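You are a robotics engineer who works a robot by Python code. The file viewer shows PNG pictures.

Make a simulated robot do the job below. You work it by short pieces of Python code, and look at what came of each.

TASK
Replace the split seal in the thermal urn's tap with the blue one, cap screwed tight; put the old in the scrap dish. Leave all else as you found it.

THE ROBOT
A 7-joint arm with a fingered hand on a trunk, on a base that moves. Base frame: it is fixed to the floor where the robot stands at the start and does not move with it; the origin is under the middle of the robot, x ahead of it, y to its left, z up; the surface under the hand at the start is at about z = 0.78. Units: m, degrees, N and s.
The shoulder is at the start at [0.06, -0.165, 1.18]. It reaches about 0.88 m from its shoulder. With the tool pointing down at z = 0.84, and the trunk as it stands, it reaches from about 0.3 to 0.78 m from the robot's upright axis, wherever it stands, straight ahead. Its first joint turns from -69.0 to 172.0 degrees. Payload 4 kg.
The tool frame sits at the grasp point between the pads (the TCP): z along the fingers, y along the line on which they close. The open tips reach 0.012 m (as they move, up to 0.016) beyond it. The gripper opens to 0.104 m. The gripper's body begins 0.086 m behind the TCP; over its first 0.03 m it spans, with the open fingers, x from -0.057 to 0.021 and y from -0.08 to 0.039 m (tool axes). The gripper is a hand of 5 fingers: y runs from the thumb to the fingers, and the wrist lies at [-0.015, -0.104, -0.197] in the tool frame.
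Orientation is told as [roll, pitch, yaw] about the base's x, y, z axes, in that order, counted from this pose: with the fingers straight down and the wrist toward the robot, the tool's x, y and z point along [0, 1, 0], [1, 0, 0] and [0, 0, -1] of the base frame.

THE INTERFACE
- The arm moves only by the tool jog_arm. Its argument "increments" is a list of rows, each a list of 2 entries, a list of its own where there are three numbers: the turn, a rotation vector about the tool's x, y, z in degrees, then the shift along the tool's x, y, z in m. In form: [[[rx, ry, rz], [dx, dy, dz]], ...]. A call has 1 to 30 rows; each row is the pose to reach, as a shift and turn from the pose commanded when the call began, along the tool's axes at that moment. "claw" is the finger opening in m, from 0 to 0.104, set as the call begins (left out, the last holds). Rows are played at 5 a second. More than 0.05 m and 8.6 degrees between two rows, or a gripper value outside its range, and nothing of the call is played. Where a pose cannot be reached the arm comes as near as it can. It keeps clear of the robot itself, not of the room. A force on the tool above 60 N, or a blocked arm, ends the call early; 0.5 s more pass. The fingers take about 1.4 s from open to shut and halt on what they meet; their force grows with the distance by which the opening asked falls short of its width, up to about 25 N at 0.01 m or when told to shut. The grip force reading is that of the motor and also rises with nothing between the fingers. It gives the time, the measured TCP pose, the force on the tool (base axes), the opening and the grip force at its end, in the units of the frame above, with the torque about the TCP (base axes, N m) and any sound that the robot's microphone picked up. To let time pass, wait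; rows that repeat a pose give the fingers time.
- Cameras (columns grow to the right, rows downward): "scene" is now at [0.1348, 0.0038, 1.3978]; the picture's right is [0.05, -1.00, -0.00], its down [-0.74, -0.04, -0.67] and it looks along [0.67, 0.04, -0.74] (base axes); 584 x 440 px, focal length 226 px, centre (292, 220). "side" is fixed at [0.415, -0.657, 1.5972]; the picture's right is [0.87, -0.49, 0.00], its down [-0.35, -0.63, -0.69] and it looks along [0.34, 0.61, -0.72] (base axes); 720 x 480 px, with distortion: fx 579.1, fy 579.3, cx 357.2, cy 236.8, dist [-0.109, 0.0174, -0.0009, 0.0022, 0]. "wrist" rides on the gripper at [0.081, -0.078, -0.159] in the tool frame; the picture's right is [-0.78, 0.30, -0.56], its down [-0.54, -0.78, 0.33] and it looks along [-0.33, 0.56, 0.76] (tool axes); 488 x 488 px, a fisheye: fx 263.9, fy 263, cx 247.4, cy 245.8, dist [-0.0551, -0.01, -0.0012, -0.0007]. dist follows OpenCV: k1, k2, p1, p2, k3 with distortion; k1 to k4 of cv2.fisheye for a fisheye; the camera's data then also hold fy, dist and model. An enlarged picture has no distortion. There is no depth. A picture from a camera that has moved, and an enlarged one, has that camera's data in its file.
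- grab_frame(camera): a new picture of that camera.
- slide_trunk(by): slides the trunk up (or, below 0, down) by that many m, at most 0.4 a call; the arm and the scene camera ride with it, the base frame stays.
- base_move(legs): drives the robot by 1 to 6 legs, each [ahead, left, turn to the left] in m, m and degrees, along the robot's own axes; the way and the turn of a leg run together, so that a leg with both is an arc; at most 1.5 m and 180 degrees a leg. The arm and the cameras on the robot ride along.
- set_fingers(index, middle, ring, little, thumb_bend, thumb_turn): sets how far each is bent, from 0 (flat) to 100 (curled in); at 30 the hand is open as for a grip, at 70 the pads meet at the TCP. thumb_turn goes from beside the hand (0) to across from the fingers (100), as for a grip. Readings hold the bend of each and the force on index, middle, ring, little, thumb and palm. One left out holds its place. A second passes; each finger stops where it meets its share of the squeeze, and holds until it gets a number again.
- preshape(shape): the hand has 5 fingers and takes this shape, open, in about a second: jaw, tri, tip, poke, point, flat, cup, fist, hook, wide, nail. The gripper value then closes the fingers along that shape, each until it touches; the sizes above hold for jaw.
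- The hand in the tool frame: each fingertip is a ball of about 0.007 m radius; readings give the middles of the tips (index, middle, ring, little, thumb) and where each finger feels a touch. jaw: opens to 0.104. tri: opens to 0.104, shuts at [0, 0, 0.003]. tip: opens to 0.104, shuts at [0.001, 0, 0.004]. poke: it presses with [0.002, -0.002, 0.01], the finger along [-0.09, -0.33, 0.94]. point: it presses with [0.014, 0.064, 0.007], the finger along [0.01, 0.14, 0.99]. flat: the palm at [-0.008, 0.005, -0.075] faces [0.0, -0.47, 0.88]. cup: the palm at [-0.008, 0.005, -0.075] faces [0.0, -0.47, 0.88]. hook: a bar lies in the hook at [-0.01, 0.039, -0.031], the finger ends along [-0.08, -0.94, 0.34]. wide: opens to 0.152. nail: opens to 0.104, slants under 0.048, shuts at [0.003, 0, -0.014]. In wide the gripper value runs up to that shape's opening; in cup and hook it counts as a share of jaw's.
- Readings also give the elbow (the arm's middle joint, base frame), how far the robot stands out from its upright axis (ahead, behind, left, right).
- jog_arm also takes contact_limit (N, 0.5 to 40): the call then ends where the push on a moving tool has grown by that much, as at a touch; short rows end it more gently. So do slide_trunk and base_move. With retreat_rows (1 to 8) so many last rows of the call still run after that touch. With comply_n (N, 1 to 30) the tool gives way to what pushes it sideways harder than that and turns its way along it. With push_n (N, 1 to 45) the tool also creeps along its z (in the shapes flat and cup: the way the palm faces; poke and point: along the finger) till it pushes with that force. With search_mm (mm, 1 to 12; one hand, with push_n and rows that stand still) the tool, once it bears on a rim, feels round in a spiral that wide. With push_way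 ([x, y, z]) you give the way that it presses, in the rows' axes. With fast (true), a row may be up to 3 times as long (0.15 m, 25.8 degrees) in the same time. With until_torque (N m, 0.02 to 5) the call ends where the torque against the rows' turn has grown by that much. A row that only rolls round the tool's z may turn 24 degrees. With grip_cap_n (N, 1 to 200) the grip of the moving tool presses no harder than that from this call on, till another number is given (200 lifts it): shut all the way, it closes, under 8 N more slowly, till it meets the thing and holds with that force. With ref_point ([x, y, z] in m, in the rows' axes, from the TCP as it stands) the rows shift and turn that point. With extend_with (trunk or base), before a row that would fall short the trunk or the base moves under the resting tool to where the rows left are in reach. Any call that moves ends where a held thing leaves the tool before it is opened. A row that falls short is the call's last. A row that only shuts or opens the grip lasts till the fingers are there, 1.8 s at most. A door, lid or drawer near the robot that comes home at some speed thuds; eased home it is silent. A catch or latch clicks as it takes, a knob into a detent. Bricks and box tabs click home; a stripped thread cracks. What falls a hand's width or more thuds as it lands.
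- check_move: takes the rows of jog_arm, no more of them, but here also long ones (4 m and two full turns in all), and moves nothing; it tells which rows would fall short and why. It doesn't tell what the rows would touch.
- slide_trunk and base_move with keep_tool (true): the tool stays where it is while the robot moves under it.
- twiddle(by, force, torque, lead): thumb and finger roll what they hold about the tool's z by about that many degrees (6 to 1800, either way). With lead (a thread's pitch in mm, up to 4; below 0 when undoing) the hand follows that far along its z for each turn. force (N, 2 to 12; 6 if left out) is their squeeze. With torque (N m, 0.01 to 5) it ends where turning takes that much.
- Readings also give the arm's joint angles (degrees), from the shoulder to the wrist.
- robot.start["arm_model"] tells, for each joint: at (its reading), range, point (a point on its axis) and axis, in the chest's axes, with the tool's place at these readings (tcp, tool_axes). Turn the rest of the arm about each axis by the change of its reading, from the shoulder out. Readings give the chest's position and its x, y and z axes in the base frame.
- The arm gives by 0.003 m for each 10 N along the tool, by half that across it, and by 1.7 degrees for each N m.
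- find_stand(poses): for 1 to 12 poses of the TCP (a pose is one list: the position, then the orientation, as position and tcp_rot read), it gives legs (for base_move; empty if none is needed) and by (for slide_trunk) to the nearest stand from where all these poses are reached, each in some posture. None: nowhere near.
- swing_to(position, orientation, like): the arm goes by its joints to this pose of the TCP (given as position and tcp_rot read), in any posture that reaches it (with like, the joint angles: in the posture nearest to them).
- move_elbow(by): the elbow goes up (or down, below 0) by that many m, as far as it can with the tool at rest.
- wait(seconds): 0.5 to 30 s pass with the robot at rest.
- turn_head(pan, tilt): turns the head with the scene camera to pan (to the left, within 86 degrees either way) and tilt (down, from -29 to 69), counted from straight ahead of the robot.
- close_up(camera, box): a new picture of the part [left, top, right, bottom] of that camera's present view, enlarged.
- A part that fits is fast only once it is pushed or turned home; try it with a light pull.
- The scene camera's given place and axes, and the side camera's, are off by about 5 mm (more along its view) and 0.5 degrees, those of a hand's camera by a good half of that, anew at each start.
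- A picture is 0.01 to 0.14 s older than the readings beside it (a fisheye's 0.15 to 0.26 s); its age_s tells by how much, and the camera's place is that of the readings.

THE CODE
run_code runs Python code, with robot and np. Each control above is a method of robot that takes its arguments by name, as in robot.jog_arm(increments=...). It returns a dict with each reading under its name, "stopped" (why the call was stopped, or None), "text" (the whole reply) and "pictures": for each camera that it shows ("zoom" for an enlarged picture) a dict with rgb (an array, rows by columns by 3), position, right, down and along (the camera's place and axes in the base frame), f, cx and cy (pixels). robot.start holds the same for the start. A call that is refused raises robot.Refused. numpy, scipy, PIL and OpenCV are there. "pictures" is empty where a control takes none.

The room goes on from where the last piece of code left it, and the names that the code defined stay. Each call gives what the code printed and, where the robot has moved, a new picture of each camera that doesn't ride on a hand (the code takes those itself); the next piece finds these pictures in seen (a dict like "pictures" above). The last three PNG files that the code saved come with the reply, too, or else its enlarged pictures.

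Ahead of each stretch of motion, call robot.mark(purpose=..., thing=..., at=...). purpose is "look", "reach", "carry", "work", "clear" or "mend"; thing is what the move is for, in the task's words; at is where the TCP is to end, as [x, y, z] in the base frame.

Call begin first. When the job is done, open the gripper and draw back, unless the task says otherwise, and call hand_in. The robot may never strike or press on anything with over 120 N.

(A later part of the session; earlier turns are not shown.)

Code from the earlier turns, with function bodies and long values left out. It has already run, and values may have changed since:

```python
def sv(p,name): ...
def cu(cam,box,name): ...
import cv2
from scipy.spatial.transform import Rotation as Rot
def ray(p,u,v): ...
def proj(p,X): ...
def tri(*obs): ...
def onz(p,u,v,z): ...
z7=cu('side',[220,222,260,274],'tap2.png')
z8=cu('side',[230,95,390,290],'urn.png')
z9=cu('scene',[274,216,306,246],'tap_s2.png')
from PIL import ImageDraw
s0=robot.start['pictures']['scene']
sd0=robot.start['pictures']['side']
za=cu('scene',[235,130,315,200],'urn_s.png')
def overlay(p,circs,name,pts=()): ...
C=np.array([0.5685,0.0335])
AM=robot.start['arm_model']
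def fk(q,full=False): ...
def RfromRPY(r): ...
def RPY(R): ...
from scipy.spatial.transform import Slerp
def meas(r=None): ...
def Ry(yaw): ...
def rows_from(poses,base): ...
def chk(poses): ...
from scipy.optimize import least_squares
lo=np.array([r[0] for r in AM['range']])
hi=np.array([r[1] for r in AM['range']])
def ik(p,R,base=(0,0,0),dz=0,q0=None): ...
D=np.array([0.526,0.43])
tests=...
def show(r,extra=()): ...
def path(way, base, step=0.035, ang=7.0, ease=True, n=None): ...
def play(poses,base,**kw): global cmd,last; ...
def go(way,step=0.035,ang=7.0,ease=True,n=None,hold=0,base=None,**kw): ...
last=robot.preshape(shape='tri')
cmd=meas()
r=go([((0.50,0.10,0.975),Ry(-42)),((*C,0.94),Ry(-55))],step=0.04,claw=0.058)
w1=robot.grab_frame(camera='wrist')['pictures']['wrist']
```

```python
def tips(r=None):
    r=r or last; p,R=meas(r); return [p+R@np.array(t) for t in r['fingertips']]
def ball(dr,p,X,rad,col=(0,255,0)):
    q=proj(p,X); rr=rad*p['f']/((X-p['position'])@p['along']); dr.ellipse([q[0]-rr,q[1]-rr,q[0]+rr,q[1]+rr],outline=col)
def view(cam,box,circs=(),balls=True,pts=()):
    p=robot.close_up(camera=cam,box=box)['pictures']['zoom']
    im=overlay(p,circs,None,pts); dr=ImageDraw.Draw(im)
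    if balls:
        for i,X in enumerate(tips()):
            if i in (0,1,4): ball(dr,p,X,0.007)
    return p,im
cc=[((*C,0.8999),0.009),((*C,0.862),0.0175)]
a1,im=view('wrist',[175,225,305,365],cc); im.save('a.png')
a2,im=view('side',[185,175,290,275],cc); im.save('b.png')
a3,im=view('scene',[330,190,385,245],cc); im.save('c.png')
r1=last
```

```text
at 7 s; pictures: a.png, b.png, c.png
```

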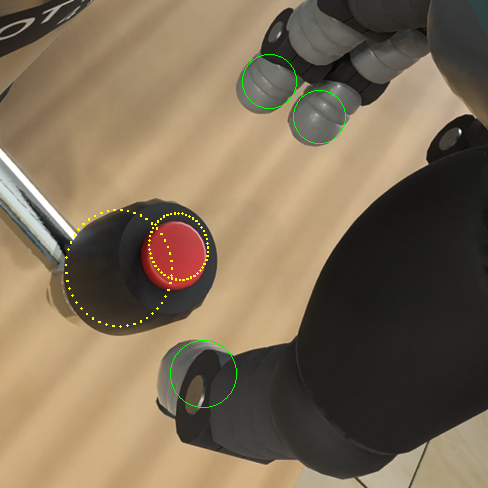

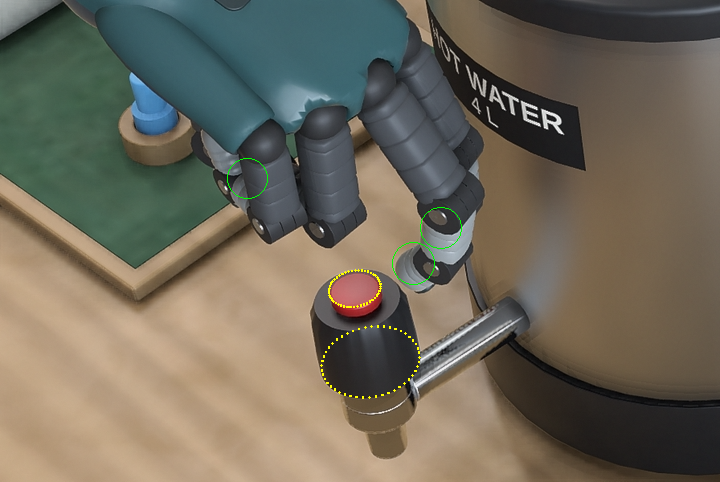

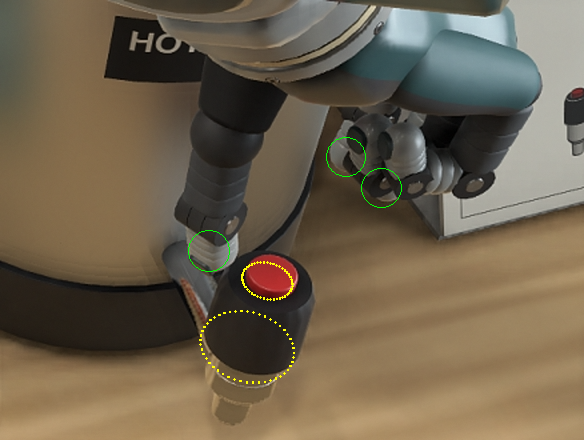

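```python
print(tri((a1,177,254),(a2,356,292)))
print(tri((a1,177,254),(a3,271,274)))
print(tri((a1,177,254),(a2,356,292),(a3,271,274),(z9,283,124)))
for z in (0.896,0.898,0.900,0.902): print(z,onz(a1,177,254,z))
p,R=meas()
def toolplane(pic,u,v,x):
    o,d=ray(pic,u,v); o=R.T@(o-p); d=R.T@d; return o+d*(x-o[0])/d[0]
print('mid PIP',toolplane(a2,441,217,-0.016),'DIP',toolplane(a2,432,270,-0.016),'MCP',toolplane(a2,385,95,-0.011))
print('ring PIP',toolplane(a2,318,232,-0.033),'little PIP',toolplane(a2,260,228,-0.047))
def t3(*obs):
    X,e=tri(*obs); return R.T@(X-p),e
print('little PIP',t3((a2,260,228),(a3,474,185)))
print('little 2',t3((a2,227,187),(a3,416,187)))
a4,im=view('side',[120,60,260,200],()); im.save('a.png')
```

```text
(array([0.5678, 0.0339, 0.8979]), [0.0009690517045847056, 0.0009690517045847574])
(array([0.5677, 0.0348, 0.9033]), [0.0019943196994488344, 0.0019943196994488743])
(array([0.5687, 0.0335, 0.9007]), [0.0024512906771720065, 0.001899112077473003, 0.0022034666046643063, 0.0011865698369994007])
0.896 [0.5666 0.0331 0.896 ]
0.898 [0.5668 0.0341 0.898 ]
0.9 [0.5671 0.0352 0.9   ]
0.902 [0.5673 0.0363 0.902 ]
mid PIP [-0.016   0.0576 -0.0329] DIP [-0.016   0.0499 -0.0052] MCP [-0.011   0.0399 -0.0748]
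ring PIP [-0.033   0.0202 -0.0254] little PIP [-0.047   0.0094 -0.035 ]
little PIP (array([-0.0528,  0.0163, -0.0448]), [0.0013993939988731377, 0.0013993939988732613])
little 2 (array([-0.0445, -0.002 , -0.0475]), [0.0008855979311514458, 0.0008855979311513465])
at 7 s; pictures: a.png
```

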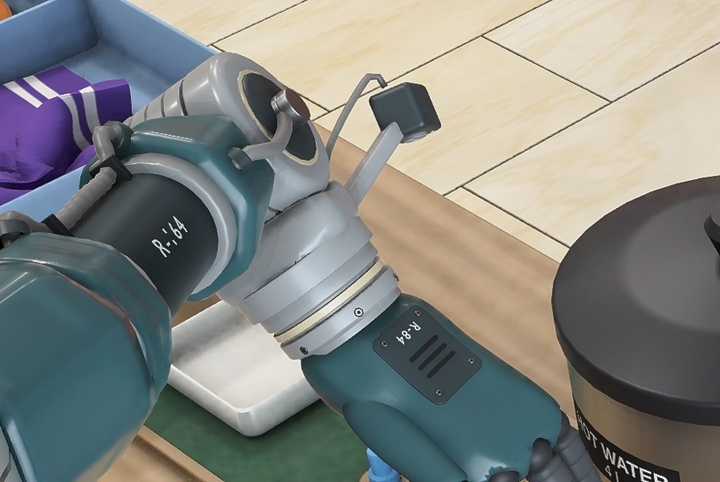

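```python
# lid rim points (upper edge of the rim band) in the side enlargement and the wrist picture
def fitcirc(obs,x0):
    def f(x):
        out=[]
        for p_,u,v in obs:
            X=onz(p_,u,v,x[2]); out.append((np.hypot(*(X[:2]-x[:2]))-x[3])*1000)
        return out
    s=least_squares(f,x0); return s.x,np.round(s.fun,1)
obs=[(z8,200,125),(z8,222,175),(z8,270,198),(z8,330,205),(z8,400,195),(z8,460,160),(z8,484,115),(z8,345,33),(z8,250,60),(z8,440,58),
     (za,103,205),(za,130,255),(za,190,290),(za,150,120),(za,230,87),(za,330,80),
     (w1,10,145),(w1,50,180),(w1,120,192),(w1,190,188),(w1,250,165),(w1,274,130)]
x,e=fitcirc(obs,[0.72,0.076,1.02,0.097]); print(x,e)
U=x[:2]
a=overlay(w1,[((*U,x[2]),x[3]),((*U,x[2]+0.012),0.06),((*U,0.81),0.092)],None).resize((976,976)); a.save('a.png')
```

```text
[0.7231 0.0747 1.0166 0.0984] [ -0.4   4.6   4.1   2.2   1.1  -2.2  -3.5  -5.9  -6.4 -10.4   1.9  -1.2
  -4.    8.5   8.9   4.6   0.6   3.2   1.2  -0.7  -2.7  -3.4]
at 7 s; pictures: a.png
```

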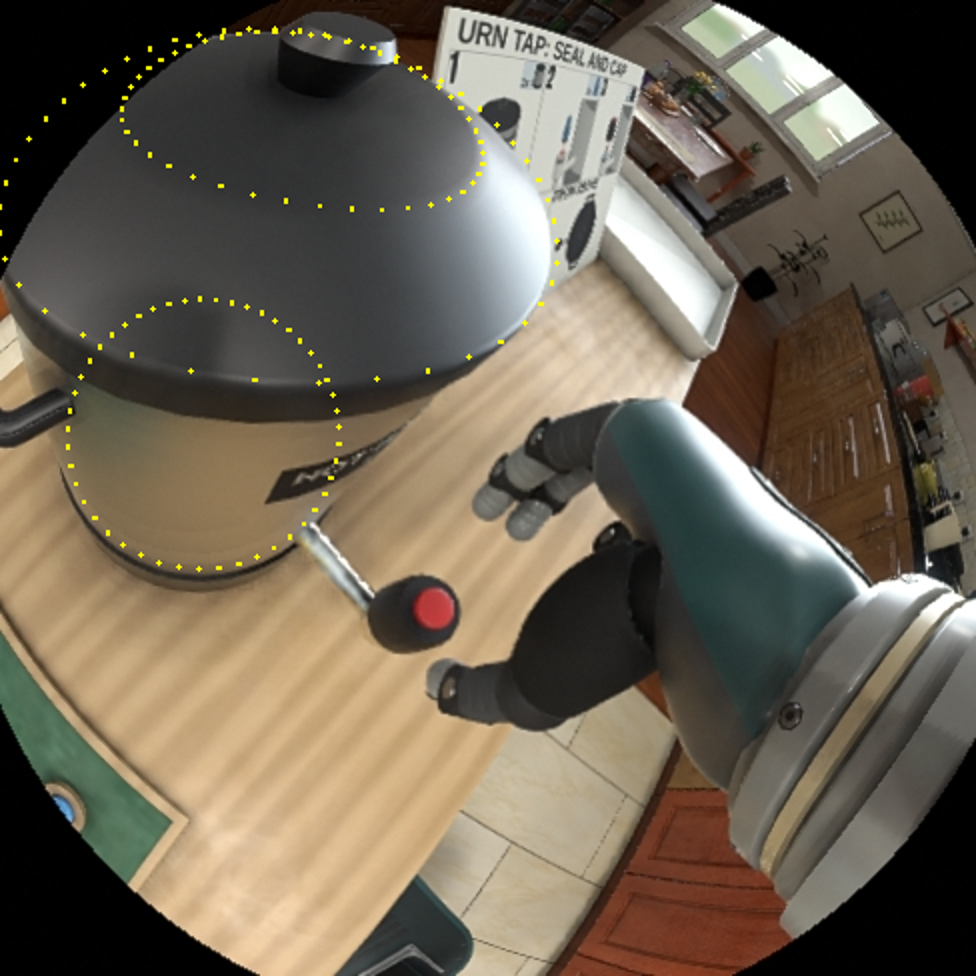

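```python
C=np.array([0.568,0.034])
robot.mark(purpose='reach',thing='cap of the tap',at=[0.568,0.034,0.883])
r=go([((*C,0.883),Ry(-76))],step=0.012,claw=0.05,contact_limit=6)
if not r['stopped']:
    r=play([cmd]*3,cmd,claw=0.02); print(r['text'])
w2=robot.grab_frame(camera='wrist')['pictures']['wrist']; sv(w2,'w.png')
b1,im=view('wrist',[185,215,305,335],()); im.save('a.png')
b2,im=view('side',[150,90,310,280],()); im.save('b.png')
```

```text
{'t': 9.5, 'position': [0.5691, 0.0345, 0.8843], 'tcp_rot': [-0.2, 0.0, -75.8], 'ft_force': [-0.3, -0.5, -1.1], 'torque': [0.03, 0.02, -0.01], 'opening': 0.0493, 'finger_force': 0.1, 'finger forces': [0.1, 0.1, 0.0, 0.0, 0.0, 0.0], 'stopped': None}
t: 11.2
position: [0.569, 0.0341, 0.8844]
tcp_rot: [-0.1, 0.0, -75.7]
ft_force: [0.0, -1.4, 0.1]
mean force: [-0.3, -0.14, 0.19]
torque: [0.04, 0.03, 0.01]
opening: 0.0255
finger_force: 15.5
shape: tri
bend: [60.0, 61.0, 100.0, 100.0, 58.0, 100.0]
finger forces: [8.5, 7.5, 0.1, 0.1, 15.4, 0.0]
fingertips: [[0.009, 0.019, 0.0041], [-0.0088, 0.0191, 0.0038], [-0.0243, -0.0069, -0.0625], [-0.0355, -0.0081, -0.0693], [-0.0006, -0.0227, 0.0034]]
touch: [[0.0079, 0.0156, 0.0045], [-0.0071, 0.0155, 0.0037], -, -, [0.0006, -0.0178, 0.0032]]
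joint angles: [92.4, 28.4, -110.0, 89.8, 67.3, -99.0, 138.6]
elbow: [0.3581, -0.1212, 1.187]
joints allow a turn about the tool's z of: [50.0, -110.0]
trunk travel left (down, up): [-0.675, 0.235]
robot x, y, heading: [-0.0087, 0.1877, -0.0]
stands out: [0.61, 0.24, 0.24, 0.389]
chest position: [-0.0071, 0.1878, 1.1808]
chest axes: [[1.0, 0.0005, -0.0031], [-0.0005, 1.0, 0.0021], [0.0031, -0.0021, 1.0]]
head pan, tilt: [3.0, 47.5]
at 11 s; pictures: scene, side, w.png, a.png, b.png
```

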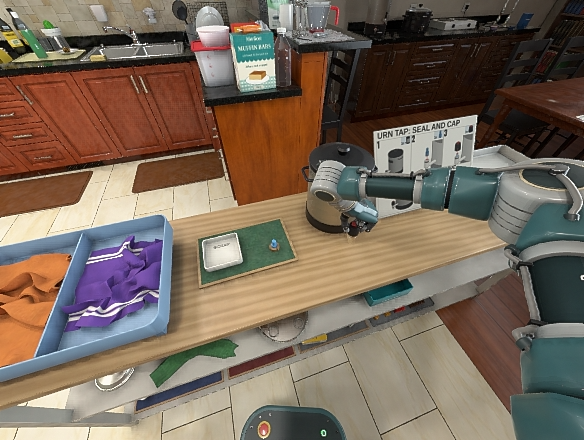

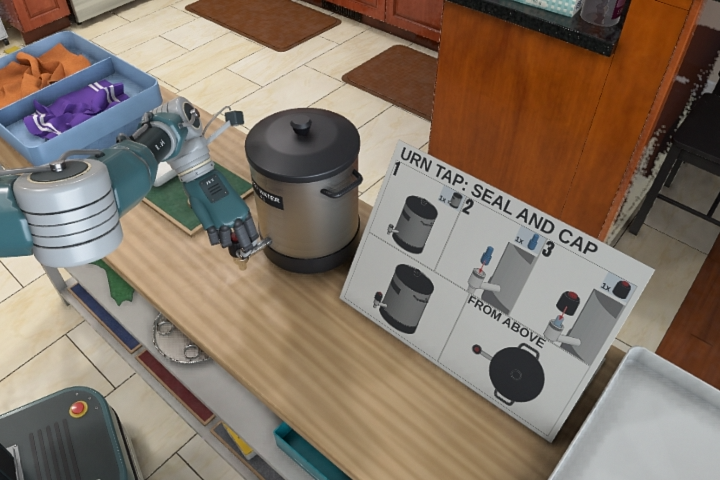

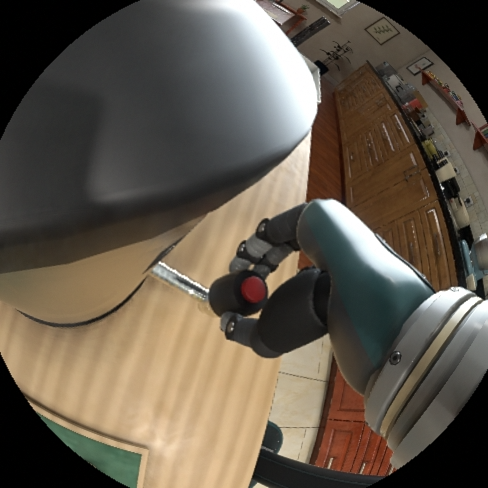

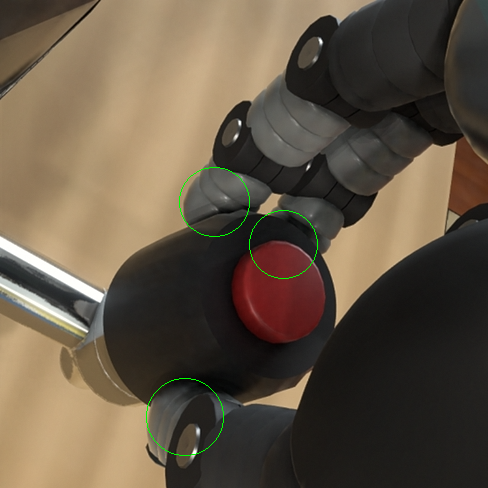

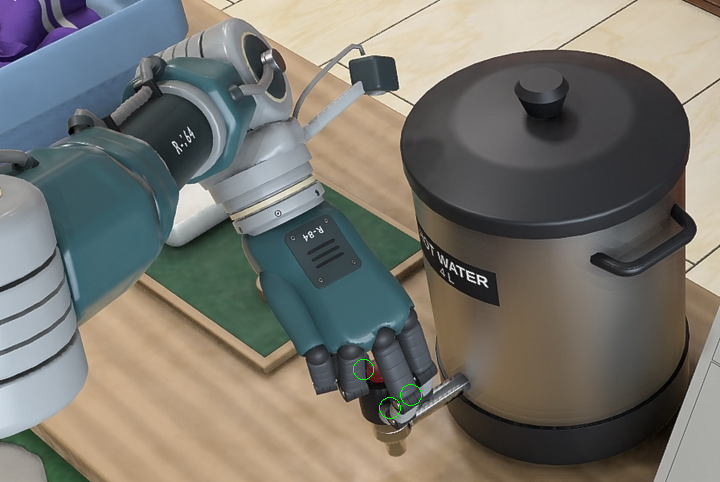

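```python
def circ3(r):
    T=[t for t in r['touch'] if isinstance(t,(list,tuple))]
    P=np.array(T)[:,:2]; A=2*(P[1:]-P[0]); b=(P[1:]**2).sum(1)-(P[0]**2).sum()
    c=np.linalg.lstsq(A,b,rcond=None)[0]; p,R=meas(r)
    return c,np.linalg.norm(P[0]-c),p+R@np.array([*c,0])
print(last['touch'],circ3(last))
robot.mark(purpose='work',thing='cap of the tap',at=[0.568,0.034,0.883])
Z=0.883
for y in (-73,-69,-64):
    r=go([((*C,Z),Ry(y))],n=1,claw=0.0,until_torque=0.9); print(r['touch'],r['fingertips'])
    if r['stopped']: break
```

```text
[[0.0079, 0.0156, 0.0045], [-0.0071, 0.0155, 0.0037], None, None, [0.0006, -0.0178, 0.0032]] (array([ 0.0005, -0.0003]), np.float64(0.017518653707349015), array([0.5694, 0.0345, 0.8844]))
{'t': 11.9, 'position': [0.5687, 0.034, 0.8844], 'tcp_rot': [0.3, -0.1, -73.0], 'ft_force': [-2.4, -0.9, 2.0], 'torque': [-0.03, -0.03, -0.03], 'opening': 0.0234, 'finger_force': 24.5, 'finger forces': [12.5, 11.5, 0.0, 0.0, 22.0, 0.0], 'stopped': None}
[[0.0088, 0.0155, 0.0046], [-0.007, 0.0152, 0.0042], None, None, [0.0021, -0.0176, 0.0032]] [[0.009, 0.019, 0.0041], [-0.0088, 0.0191, 0.0038], [-0.0248, -0.0055, -0.066], [-0.037, -0.0067, -0.0709], [-0.0005, -0.0226, 0.0027]]
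{'t': 12.5, 'position': [0.5664, 0.0329, 0.8848], 'tcp_rot': [0.2, -0.1, -69.1], 'ft_force': [-0.5, -0.2, 2.2], 'torque': [0.0, -0.06, -0.09], 'opening': 0.0225, 'finger_force': 24.9, 'finger forces': [14.4, 11.6, 0.1, 0.0, 23.8, 0.1], 'stopped': None}
[[0.0073, 0.0153, 0.0055], [-0.007, 0.0142, 0.0036], None, None, [0.0032, -0.0179, 0.0029]] [[0.009, 0.019, 0.0041], [-0.0092, 0.0175, 0.0033], [-0.0248, -0.0055, -0.066], [-0.037, -0.0067, -0.0709], [0.0023, -0.0227, 0.0038]]
{'t': 13.1, 'position': [0.5659, 0.0324, 0.8848], 'tcp_rot': [0.0, -0.1, -64.3], 'ft_force': [-4.0, -2.1, 3.4], 'torque': [-0.01, 0.05, -0.22], 'opening': 0.022, 'finger_force': 25.1, 'finger forces': [14.8, 12.8, 0.0, 0.1, 23.4, 0.0], 'stopped': None}
[[0.0081, 0.0158, 0.0058], [-0.0062, 0.0133, 0.0056], None, None, [0.0039, -0.018, 0.0035]] [[0.0078, 0.0197, 0.0036], [-0.0093, 0.0169, 0.0038], [-0.0248, -0.0055, -0.066], [-0.037, -0.0067, -0.0709], [0.0035, -0.0224, 0.0027]]
at 13 s; pictures: scene, side
```

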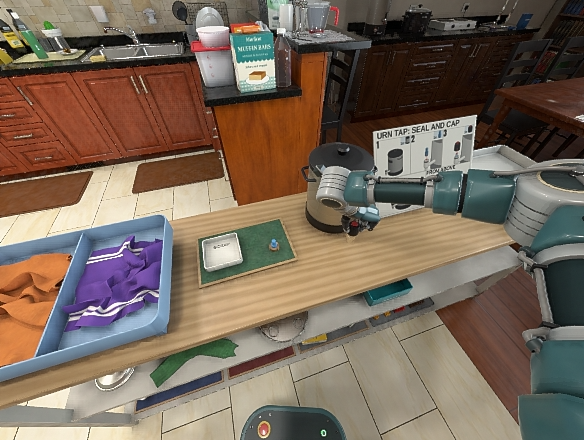

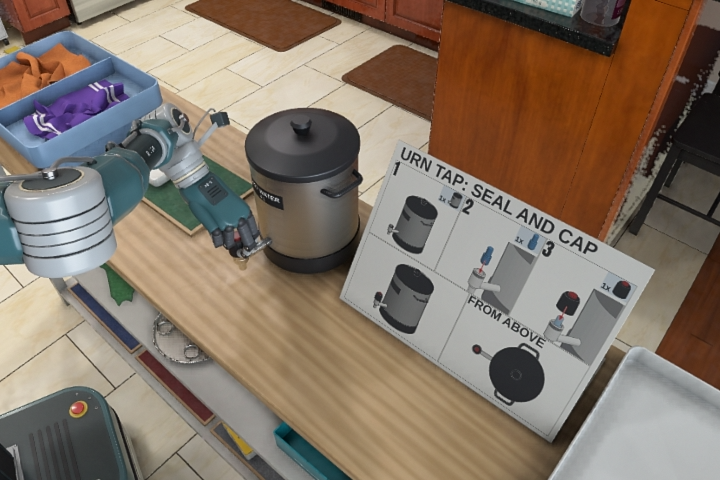

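```python
print(circ3(last))
C1=np.array([0.5695,0.0348])
for y in (-58,-52):
    r=go([((*C1,Z),Ry(y))],n=1,until_torque=0.7); print(r['touch'],r['fingertips'],circ3(r))
    if r['stopped']: break
b1,im=view('wrist',[185,215,305,335],()); im.save('a.png')
```

```text
(array([ 0.0036, -0.0008]), np.float64(0.017195969579399704), array([0.5688, 0.0347, 0.8848]))
{'t': 13.7, 'position': [0.5659, 0.0326, 0.8853], 'tcp_rot': [0.0, -0.3, -58.4], 'ft_force': [-6.2, -3.0, 2.4], 'torque': [-0.05, 0.02, -0.22], 'opening': 0.022, 'finger_force': 25.0, 'finger forces': [13.7, 13.1, 0.0, 0.0, 24.6, 0.0], 'stopped': None}
[[0.0094, 0.0147, 0.005], [-0.0054, 0.0141, 0.0045], None, None, [0.0041, -0.0176, 0.0026]] [[0.0085, 0.0187, 0.0038], [-0.0093, 0.0169, 0.0038], [-0.0248, -0.0055, -0.066], [-0.037, -0.0067, -0.0709], [0.0032, -0.0221, 0.0026]] (array([ 0.0026, -0.0008]), np.float64(0.01689387654484198), array([0.5677, 0.0346, 0.8853]))
{'t': 14.4, 'position': [0.5695, 0.0346, 0.8852], 'tcp_rot': [0.0, 0.1, -52.3], 'ft_force': [-1.6, -0.8, 1.7], 'torque': [-0.09, -0.05, -0.07], 'opening': 0.0205, 'finger_force': 24.7, 'finger forces': [12.1, 14.2, 0.0, 0.1, 24.2, 0.0], 'stopped': None}
[[0.0081, 0.0134, 0.0044], [-0.0075, 0.0153, 0.0041], None, None, [-0.0017, -0.0182, 0.0035]] [[0.0096, 0.0182, 0.0039], [-0.0078, 0.0196, 0.004], [-0.0248, -0.0055, -0.066], [-0.037, -0.0067, -0.0709], [-0.003, -0.0225, 0.0018]] (array([-0.0016, -0.0009]), np.float64(0.017276848413678308), array([0.5677, 0.0344, 0.8852]))
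at 14 s; pictures: scene, side, a.png
```

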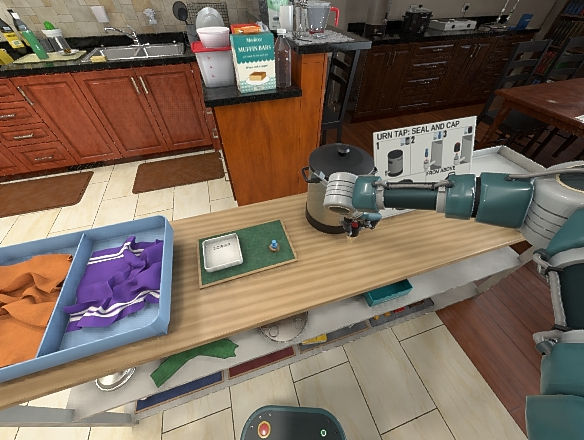

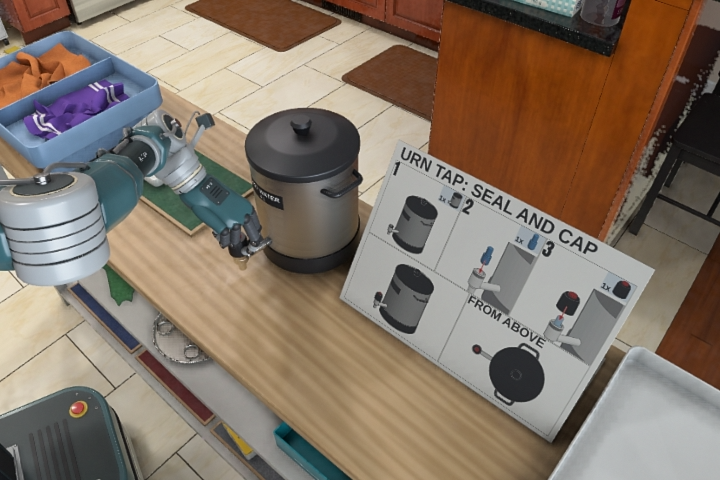

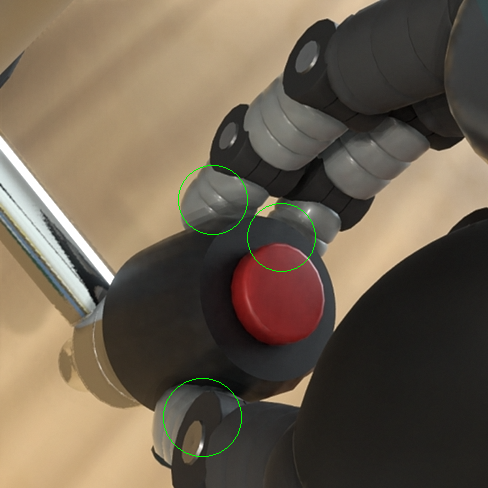

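```python
C=np.array([0.5684,0.0345])
def btn(pic):
    a=np.asarray(pic['rgb']).astype(int)
    m=(a[...,0]>1.9*a[...,1])&(a[...,0]>1.7*a[...,2])&(a[...,0]>60)
    n,lab,st,ce=cv2.connectedComponentsWithStats(m.astype(np.uint8))
    i=1+np.argmax(st[1:,4]); return ce[i],st[i,4]
def btn_z():
    p=robot.close_up(camera='wrist',box=[185,215,305,335])['pictures']['zoom']
    c,ar=btn(p); o,d=ray(p,*c)
    t=((C-o[:2])@d[:2])/(d[:2]@d[:2]); X=o+t*d
    return X,ar,p
r=go([((*C,Z+0.003),Ry(-22))],n=3,ease=False,hold=0,claw=0.014); print(r['touch'],circ3(r)); print(btn_z()[:2])
def regrip(y,z):
    global cmd
    b=cmd; ps=[b]+path([((*C,z),Ry(y))],b,ang=8.0,n=7,ease=False)
    r=play(ps,b,claw=0.044); return r
def stroke(y,z,claw=0.016,**kw):
    b=cmd; ps=[b]+path([((*C,z),Ry(y))],b,ang=8.0,n=7,ease=False)
    r=play(ps,b,claw=claw,**kw); show(r); return r
r=regrip(-77,Z); show(r); print(btn_z()[:2])
r=stroke(-21,Z+0.0035,until_torque=0.4); print(r['touch'],circ3(r)); X,ar,p=btn_z(); print(X,ar)
```

```text
{'t': 15.4, 'position': [0.5693, 0.0346, 0.8852], 'tcp_rot': [-0.3, -0.5, -21.7], 'ft_force': [2.3, -3.1, -2.4], 'torque': [-0.04, -0.06, -0.03], 'opening': 0.0244, 'finger_force': 24.7, 'finger forces': [10.5, 9.1, 0.0, 0.0, 15.4, 0.0], 'stopped': None}
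[[0.008, 0.016, 0.0051], [-0.0068, 0.0149, 0.004], None, None, [0.0009, -0.0175, 0.0032]] (array([ 0.0018, -0.0002]), np.float64(0.017341180520276767), array([0.5698, 0.0363, 0.8852]))
(array([0.5676, 0.0342, 0.9002]), np.int32(6960))
{'t': 19.1, 'position': [0.567, 0.0351, 0.8848], 'tcp_rot': [0.3, 0.1, -77.0], 'ft_force': [-0.3, -0.2, -0.8], 'torque': [0.02, 0.0, 0.01], 'opening': 0.0447, 'finger_force': 0.1, 'finger forces': [0.0, 0.1, 0.0, 0.0, 0.0, 0.0], 'stopped': None}
(array([0.569 , 0.0341, 0.9007]), np.int32(7110))
{'t': 21.7, 'position': [0.5675, 0.0346, 0.8849], 'tcp_rot': [0.0, 0.1, -20.8], 'ft_force': [0.0, 1.2, -6.2], 'torque': [-0.03, 0.04, -0.04], 'opening': 0.0241, 'finger_force': 20.8, 'finger forces': [10.1, 9.7, 0.0, 0.1, 18.1, 0.1], 'stopped': None}
[[0.0056, 0.0163, 0.0039], [-0.0073, 0.0165, 0.0042], None, None, [-0.0001, -0.017, 0.0031]] (array([-0.0011,  0.0003]), np.float64(0.01733775144801703), array([0.5674, 0.0335, 0.8849]))
[0.568  0.0343 0.9001] 6972
at 22 s; pictures: scene, side, 047_zoom.png, 049_zoom.png, 051_zoom.png
```

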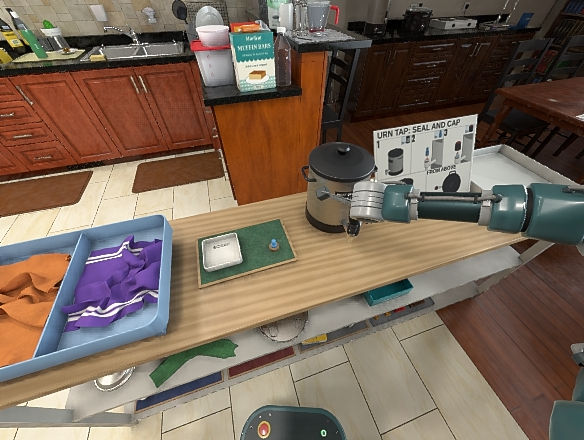

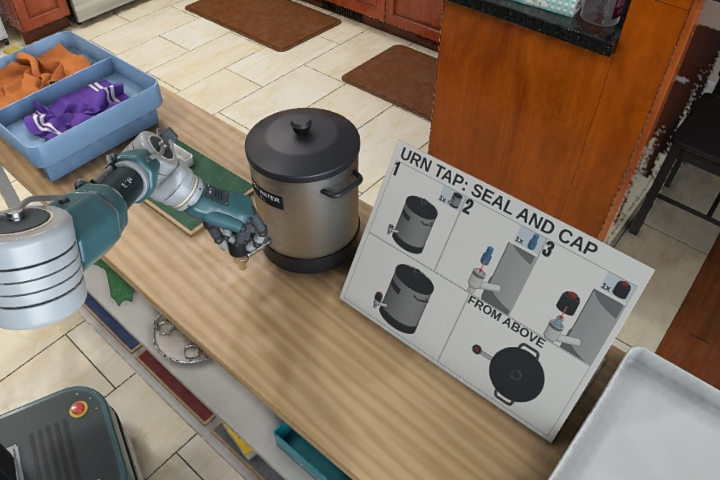

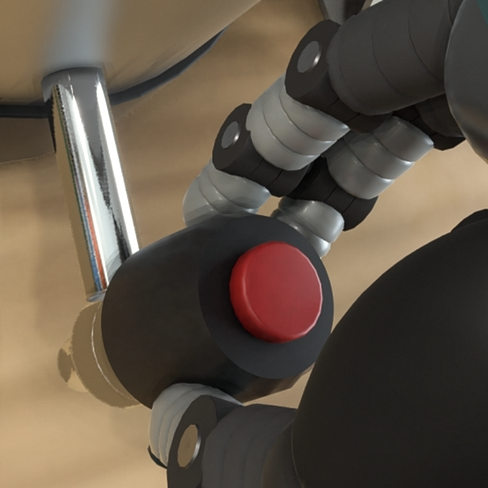

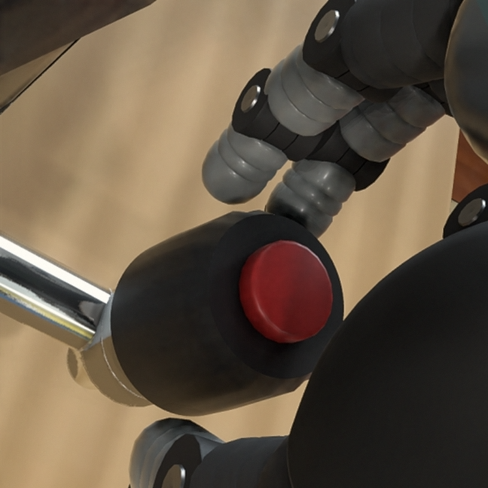

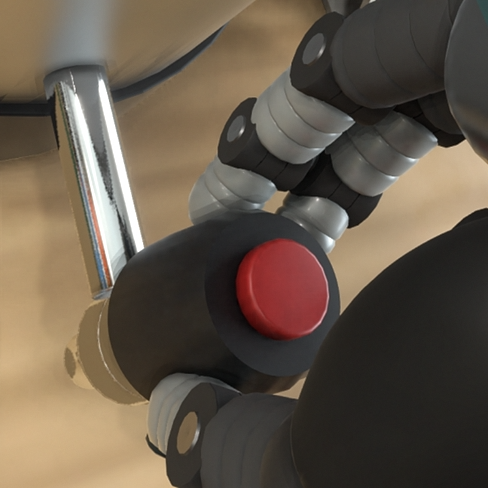

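```python
Zs=Z; nst=2
for k in range(4):
    Zs+=0.0004
    r=regrip(-77,Zs); f0=r['ft_force'][2]; z0=r['position'][2]
    r=stroke(-21,Zs+0.003,until_torque=0.4); nst+=1
    X,ar,p=btn_z(); print(nst,'z0',z0,'f0',f0,circ3(r),X,ar)
    if r['stopped'] or r['ft_force'][2]>-2.2: break
sv(p,'a.png')
b2,im=view('side',[215,215,275,275],(),balls=False); im.save('b.png')
```

```text
{'t': 28.1, 'position': [0.5671, 0.0351, 0.8852], 'tcp_rot': [-0.2, 0.1, -20.9], 'ft_force': [-1.3, 0.5, -3.0], 'torque': [0.01, -0.01, -0.01], 'opening': 0.0244, 'finger_force': 21.4, 'finger forces': [8.3, 10.0, 0.0, 0.1, 19.6, 0.0], 'stopped': None}
3 z0 0.8846 f0 -0.7 (array([0.0012, 0.0007]), np.float64(0.017053495091153784), array([0.5682, 0.036 , 0.8852])) [0.5683 0.0344 0.8997] 6943
{'t': 33.6, 'position': [0.5671, 0.034, 0.8862], 'tcp_rot': [-0.2, -0.1, -21.0], 'ft_force': [0.4, 0.5, -6.2], 'torque': [-0.06, 0.03, -0.02], 'opening': 0.0247, 'finger_force': 20.9, 'finger forces': [10.5, 11.9, 0.0, 0.1, 18.8, 0.0], 'stopped': None}
4 z0 0.8848 f0 -0.6 (array([0.0002, 0.0006]), np.float64(0.0168583334855293), array([0.5678, 0.034 , 0.8862])) [0.5685 0.0345 0.9007] 6890
{'t': 40.0, 'position': [0.5681, 0.0332, 0.885], 'tcp_rot': [0.0, -0.2, -20.8], 'ft_force': [-0.5, -0.4, -3.0], 'torque': [0.01, 0.0, -0.05], 'opening': 0.0256, 'finger_force': 23.5, 'finger forces': [9.8, 9.9, 0.1, 0.0, 19.8, 0.1], 'stopped': None}
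5 z0 0.8843 f0 0.1 (array([-0.0003,  0.0003]), np.float64(0.017539465436141696), array([0.5683, 0.0328, 0.885 ])) [0.5676 0.0342 0.8995] 6973
{'t': 45.5, 'position': [0.5678, 0.0339, 0.8875], 'tcp_rot': [-0.4, 0.0, -21.1], 'ft_force': [-0.1, -0.8, -5.3], 'torque': [-0.02, -0.02, -0.04], 'opening': 0.0241, 'finger_force': 21.2, 'finger forces': [10.1, 8.3, 0.1, 0.1, 18.1, 0.1], 'stopped': None}
6 z0 0.8846 f0 -0.1 (array([0.0012, 0.0012]), np.float64(0.01722644594586876), array([0.5694, 0.0346, 0.8875])) [0.5676 0.0342 0.9012] 6960
at 46 s; pictures: scene, side, a.png, b.png
```

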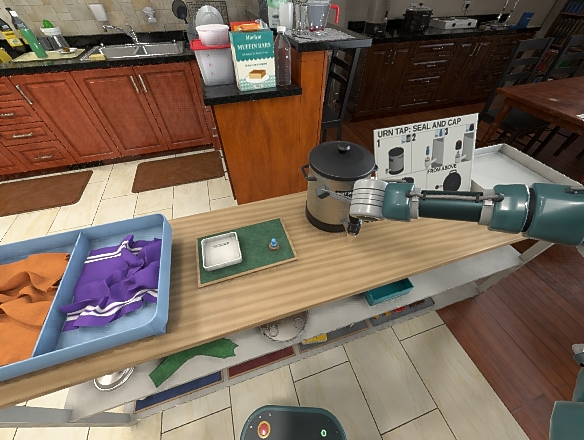

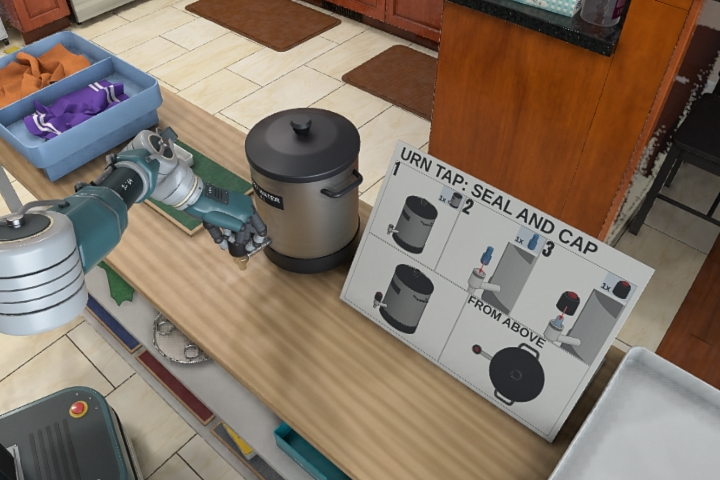

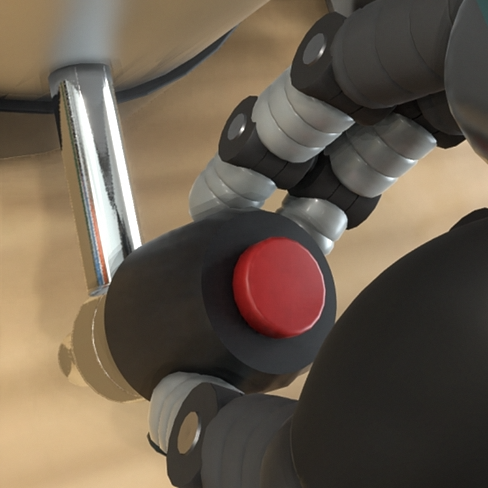

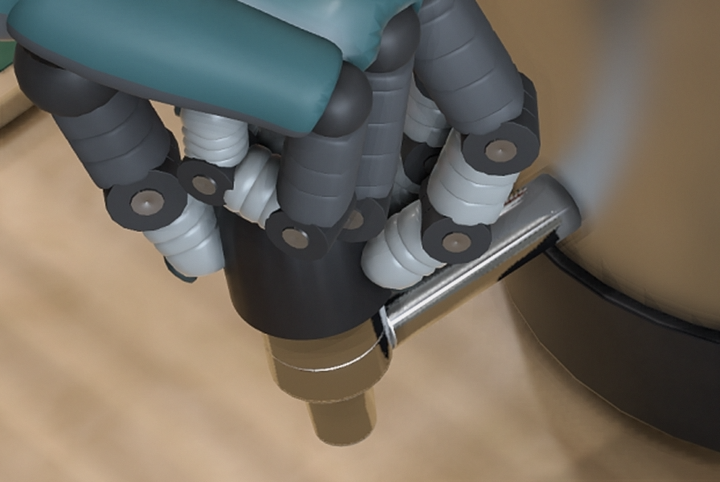

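```python
def edge_z(pic,u,v,rad):
    # height of a circle of radius rad about the tap axis whose near edge is at pixel (u,v)
    o,d=ray(pic,u,v); dh=d[:2]/np.linalg.norm(d[:2]); t=((C-rad*dh-o[:2])@dh)/np.linalg.norm(d[:2]); return (o+t*d)[2]
def gap():
    p=robot.close_up(camera='side',box=[220,222,260,274])['pictures']['zoom']
    return p
def capedge(p):
    a=np.asarray(p['rgb']).astype(float)[:,350:366].mean(1); g=a[:,0]
    d=g[2:]-g[:-2]; i=280+np.argmax(d[280:345])+1
    w=d[i-3:i+2]; v=(w*np.arange(i-2,i+3)).sum()/w.sum()
    return v,edge_z(p,358,v,0.0175)
print('start',capedge(z7)); print('now',capedge(gap()))
for k in range(4):
    Zs+=0.0003
    r=regrip(-77,Zs); f0=r['ft_force'][2]; z0=r['position'][2]
    r=stroke(-21,Zs+0.003,until_torque=0.4); nst+=1
    g=gap(); print(nst,'z0',z0,'f0',f0,circ3(r),capedge(g))
    if r['stopped'] or r['ft_force'][2]>-2.0: break
sv(g,'a.png')
```

```text
start (np.float64(329.8423645320197), np.float64(0.8608390841659657))
now (np.float64(325.6523545706371), np.float64(0.861947551510774))
{'t': 51.9, 'position': [0.5675, 0.0351, 0.8877], 'tcp_rot': [-0.2, -0.4, -20.7], 'ft_force': [1.8, 0.7, -5.1], 'torque': [0.02, -0.02, -0.02], 'opening': 0.0233, 'finger_force': 18.0, 'finger forces': [8.5, 8.3, 0.0, 0.0, 16.1, 0.1], 'stopped': None}
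7 z0 0.8863 f0 1.2 (array([-0.0002,  0.0003]), np.float64(0.017022856772641842), array([0.5677, 0.0348, 0.8877])) (np.float64(324.4357459379616), np.float64(0.862269099895869))
{'t': 58.7, 'position': [0.5681, 0.0341, 0.8871], 'tcp_rot': [-0.4, 0.0, -20.6], 'ft_force': [0.7, -2.9, -3.5], 'torque': [-0.02, 0.02, -0.03], 'opening': 0.0237, 'finger_force': 18.4, 'finger forces': [10.5, 8.5, 0.1, 0.0, 16.0, 0.1], 'stopped': None}
8 z0 0.8864 f0 0.5 (array([ 0.0018, -0.0001]), np.float64(0.01637353740067486), array([0.5686, 0.0358, 0.8871])) (np.float64(323.1937544357701), np.float64(0.8625972152782223))
{'t': 65.0, 'position': [0.5689, 0.0343, 0.8871], 'tcp_rot': [-0.2, -0.1, -20.8], 'ft_force': [0.0, 0.7, -5.6], 'torque': [0.01, -0.01, -0.04], 'opening': 0.0241, 'finger_force': 20.9, 'finger forces': [8.5, 9.9, 0.1, 0.1, 18.2, 0.1], 'stopped': None}
9 z0 0.8874 f0 0.9 (array([0.0001, 0.0007]), np.float64(0.01703081812238009), array([0.5696, 0.0341, 0.8871])) (np.float64(322.0281888653982), np.float64(0.8629050099677639))
{'t': 71.4, 'position': [0.568, 0.0349, 0.8881], 'tcp_rot': [-0.2, 0.0, -20.8], 'ft_force': [0.0, -0.4, -3.5], 'torque': [0.05, -0.06, -0.01], 'opening': 0.0233, 'finger_force': 18.8, 'finger forces': [9.3, 7.5, 0.0, 0.0, 16.6, 0.0], 'stopped': None}
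10 z0 0.8883 f0 -0.3 (array([0.0014, 0.    ]), np.float64(0.017095923935920018), array([0.5685, 0.0362, 0.8881])) (np.float64(321.21866096866097), np.float64(0.8631187105309299))
at 71 s; pictures: scene, side, a.png
```

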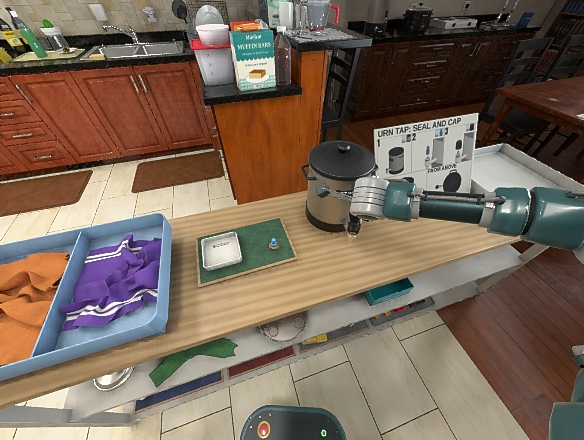

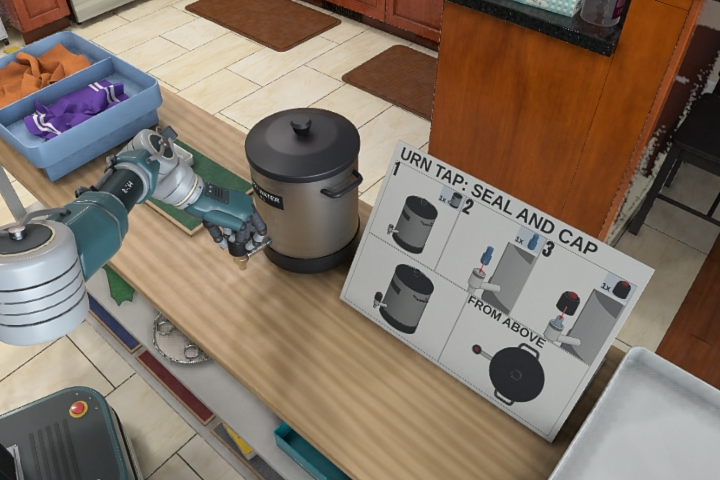

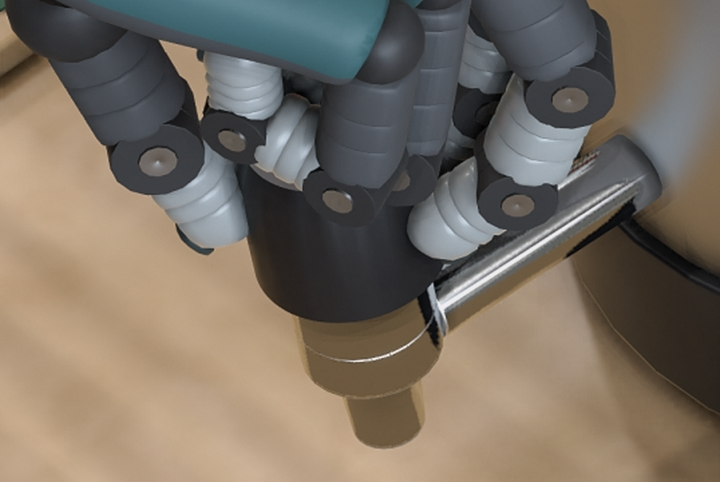

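```python
def yawof(R): return RPY(R)[2]
def regrip(y,z,claw=0.044):
    b=cmd; y0=yawof(b[1]); s=np.sign(y-y0)
    ys=np.linspace(y0+s*8,y,4)
    ps=[b]+[(np.array([*C,z]),Ry(v)) for v in ys]
    return play(ps,b,claw=claw)
def stroke(y,z,claw=0.016,**kw):
    b=cmd; y0=yawof(b[1]); s=np.sign(y-y0)
    ys=np.linspace(y0,y-s*8,4)[1:]
    ps=[b]+[(b[0],Ry(v)) for v in ys]+[(np.array([*C,z]),Ry(y))]
    r=play(ps,b,claw=claw,**kw); show(r); return r
ez=capedge(gap())[1]
for k in range(5):
    Zs+=0.0003
    r=regrip(-77,Zs); f0=r['ft_force'][2]; z0=r['position'][2]
    r=stroke(-21,Zs+0.003,until_torque=0.4); nst+=1
    g=gap(); e=capedge(g)[1]; print(nst,'z0',z0,'f0',f0,'edge',e)
    de=e-ez; ez=e
    if r['stopped'] or r['ft_force'][2]>-1.5 or de>0.0009: break
sv(g,'a.png')
```

```text
{'t': 75.8, 'position': [0.5677, 0.0348, 0.8887], 'tcp_rot': [0.0, 0.2, -20.7], 'ft_force': [0.2, -0.6, -3.9], 'torque': [-0.03, -0.06, -0.02], 'opening': 0.0231, 'finger_force': 19.8, 'finger forces': [9.6, 9.9, 0.0, 0.0, 17.7, 0.1], 'stopped': None}
11 z0 0.8867 f0 -0.1 edge 0.8633586027892911
{'t': 81.0, 'position': [0.5676, 0.0351, 0.8885], 'tcp_rot': [-0.3, 0.1, -20.7], 'ft_force': [0.3, 0.8, -3.4], 'torque': [-0.03, -0.03, -0.05], 'opening': 0.0249, 'finger_force': 22.6, 'finger forces': [11.7, 9.1, 0.0, 0.0, 19.3, 0.1], 'stopped': None}
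12 z0 0.8878 f0 0.2 edge 0.8634991989490632
{'t': 85.4, 'position': [0.5679, 0.0351, 0.8879], 'tcp_rot': [-0.1, -0.1, -20.9], 'ft_force': [-0.3, 0.8, -5.4], 'torque': [-0.02, 0.0, -0.04], 'opening': 0.0247, 'finger_force': 22.6, 'finger forces': [9.8, 9.0, 0.0, 0.0, 20.2, 0.1], 'stopped': None}
13 z0 0.8875 f0 0.4 edge 0.8637830371350801
{'t': 90.2, 'position': [0.5669, 0.0345, 0.8891], 'tcp_rot': [-0.2, 0.0, -21.1], 'ft_force': [-2.5, -1.8, -4.4], 'torque': [0.05, 0.05, -0.04], 'opening': 0.0243, 'finger_force': 21.0, 'finger forces': [10.7, 7.9, 0.1, 0.1, 20.1, 0.0], 'stopped': None}
14 z0 0.8883 f0 0.2 edge 0.8639733674393061
{'t': 94.8, 'position': [0.5672, 0.0342, 0.8885], 'tcp_rot': [-0.2, -0.3, -20.9], 'ft_force': [1.0, -0.1, -6.3], 'torque': [-0.02, 0.04, -0.01], 'opening': 0.0234, 'finger_force': 19.3, 'finger forces': [9.7, 10.1, 0.0, 0.0, 18.2, 0.1], 'stopped': None}
15 z0 0.8886 f0 -0.1 edge 0.8642159188073231
at 95 s; pictures: scene, side, a.png
```

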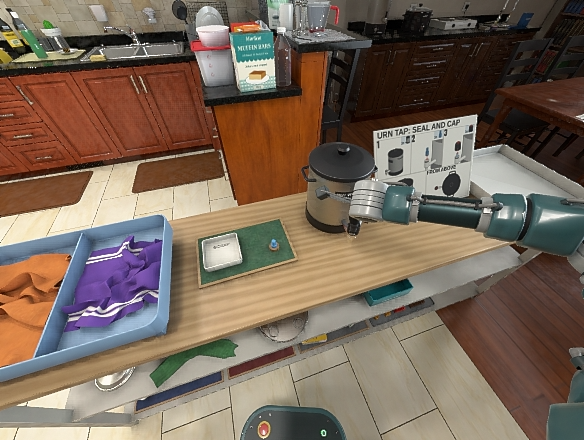

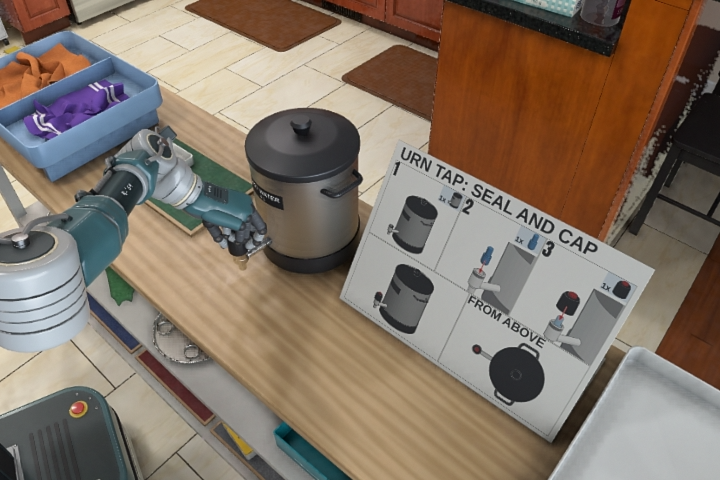

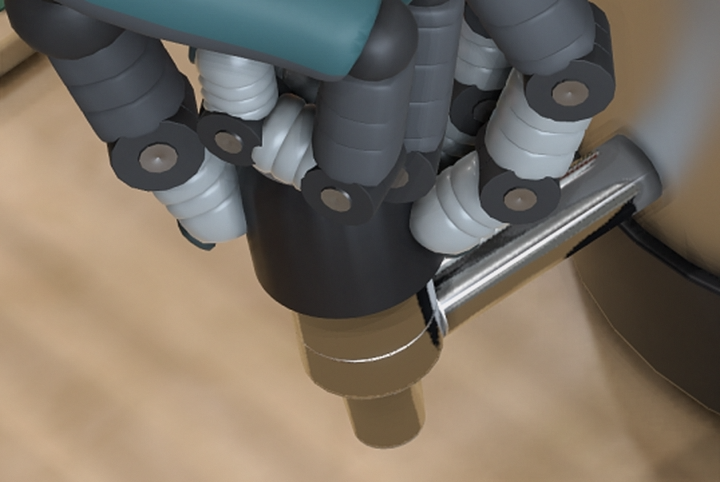

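```python
for k in range(6):
    Zs+=0.0002
    r=regrip(-77,Zs); f0=r['ft_force'][2]; z0=r['position'][2]
    r=stroke(-21,Zs+0.003,until_torque=0.4); nst+=1
    g=gap(); e=capedge(g)[1]; print(nst,'z0',z0,'f0',f0,'edge',e, [l for l in r['text'].split('\n') if 'sound' in l or 'hear' in l])
    de=e-ez; ez=e
    if r['stopped'] or r['ft_force'][2]>-1.5 or de>0.0008: break
sv(g,'a.png')
```

```text
{'t': 99.5, 'position': [0.5678, 0.0333, 0.8884], 'tcp_rot': [-0.2, 0.1, -20.8], 'ft_force': [1.5, -1.9, -4.7], 'torque': [-0.01, -0.01, 0.01], 'opening': 0.0246, 'finger_force': 21.0, 'finger forces': [9.0, 7.4, 0.0, 0.1, 13.9, 0.0], 'stopped': None}
16 z0 0.8874 f0 0.0 edge 0.8644425976685078 []
{'t': 104.7, 'position': [0.5677, 0.0337, 0.8887], 'tcp_rot': [-0.1, -0.1, -20.9], 'ft_force': [1.2, -1.2, -4.1], 'torque': [-0.08, -0.05, -0.02], 'opening': 0.0225, 'finger_force': 18.9, 'finger forces': [9.7, 10.7, 0.0, 0.0, 17.2, 0.0], 'stopped': None}
17 z0 0.8883 f0 -0.2 edge 0.8647124630252288 []
{'t': 109.6, 'position': [0.5681, 0.0362, 0.8897], 'tcp_rot': [-0.1, 0.0, -20.8], 'ft_force': [1.4, 0.2, -6.5], 'torque': [0.01, -0.05, -0.06], 'opening': 0.0228, 'finger_force': 19.3, 'finger forces': [10.4, 9.2, 0.0, 0.1, 17.4, 0.1], 'stopped': None}
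18 z0 0.8878 f0 -0.6 edge 0.8649531494673218 []
{'t': 115.8, 'position': [0.568, 0.0351, 0.8914], 'tcp_rot': [-0.1, -0.3, -21.0], 'ft_force': [1.3, -0.4, -4.6], 'torque': [0.02, -0.03, -0.03], 'opening': 0.0238, 'finger_force': 21.5, 'finger forces': [7.0, 8.1, 0.0, 0.0, 13.6, 0.0], 'stopped': None}
19 z0 0.8887 f0 -0.1 edge 0.8651140320667522 []
{'t': 122.2, 'position': [0.5676, 0.0358, 0.8915], 'tcp_rot': [0.2, -0.3, -21.1], 'ft_force': [-1.2, 1.6, 0.5], 'torque': [0.02, -0.02, 0.0], 'opening': 0.025, 'finger_force': 23.4, 'finger forces': [10.7, 10.5, 0.1, 0.1, 21.3, 0.1], 'stopped': None}
20 z0 0.8878 f0 -0.1 edge 0.86710732886041 []
at 122 s; pictures: scene, side, a.png
```

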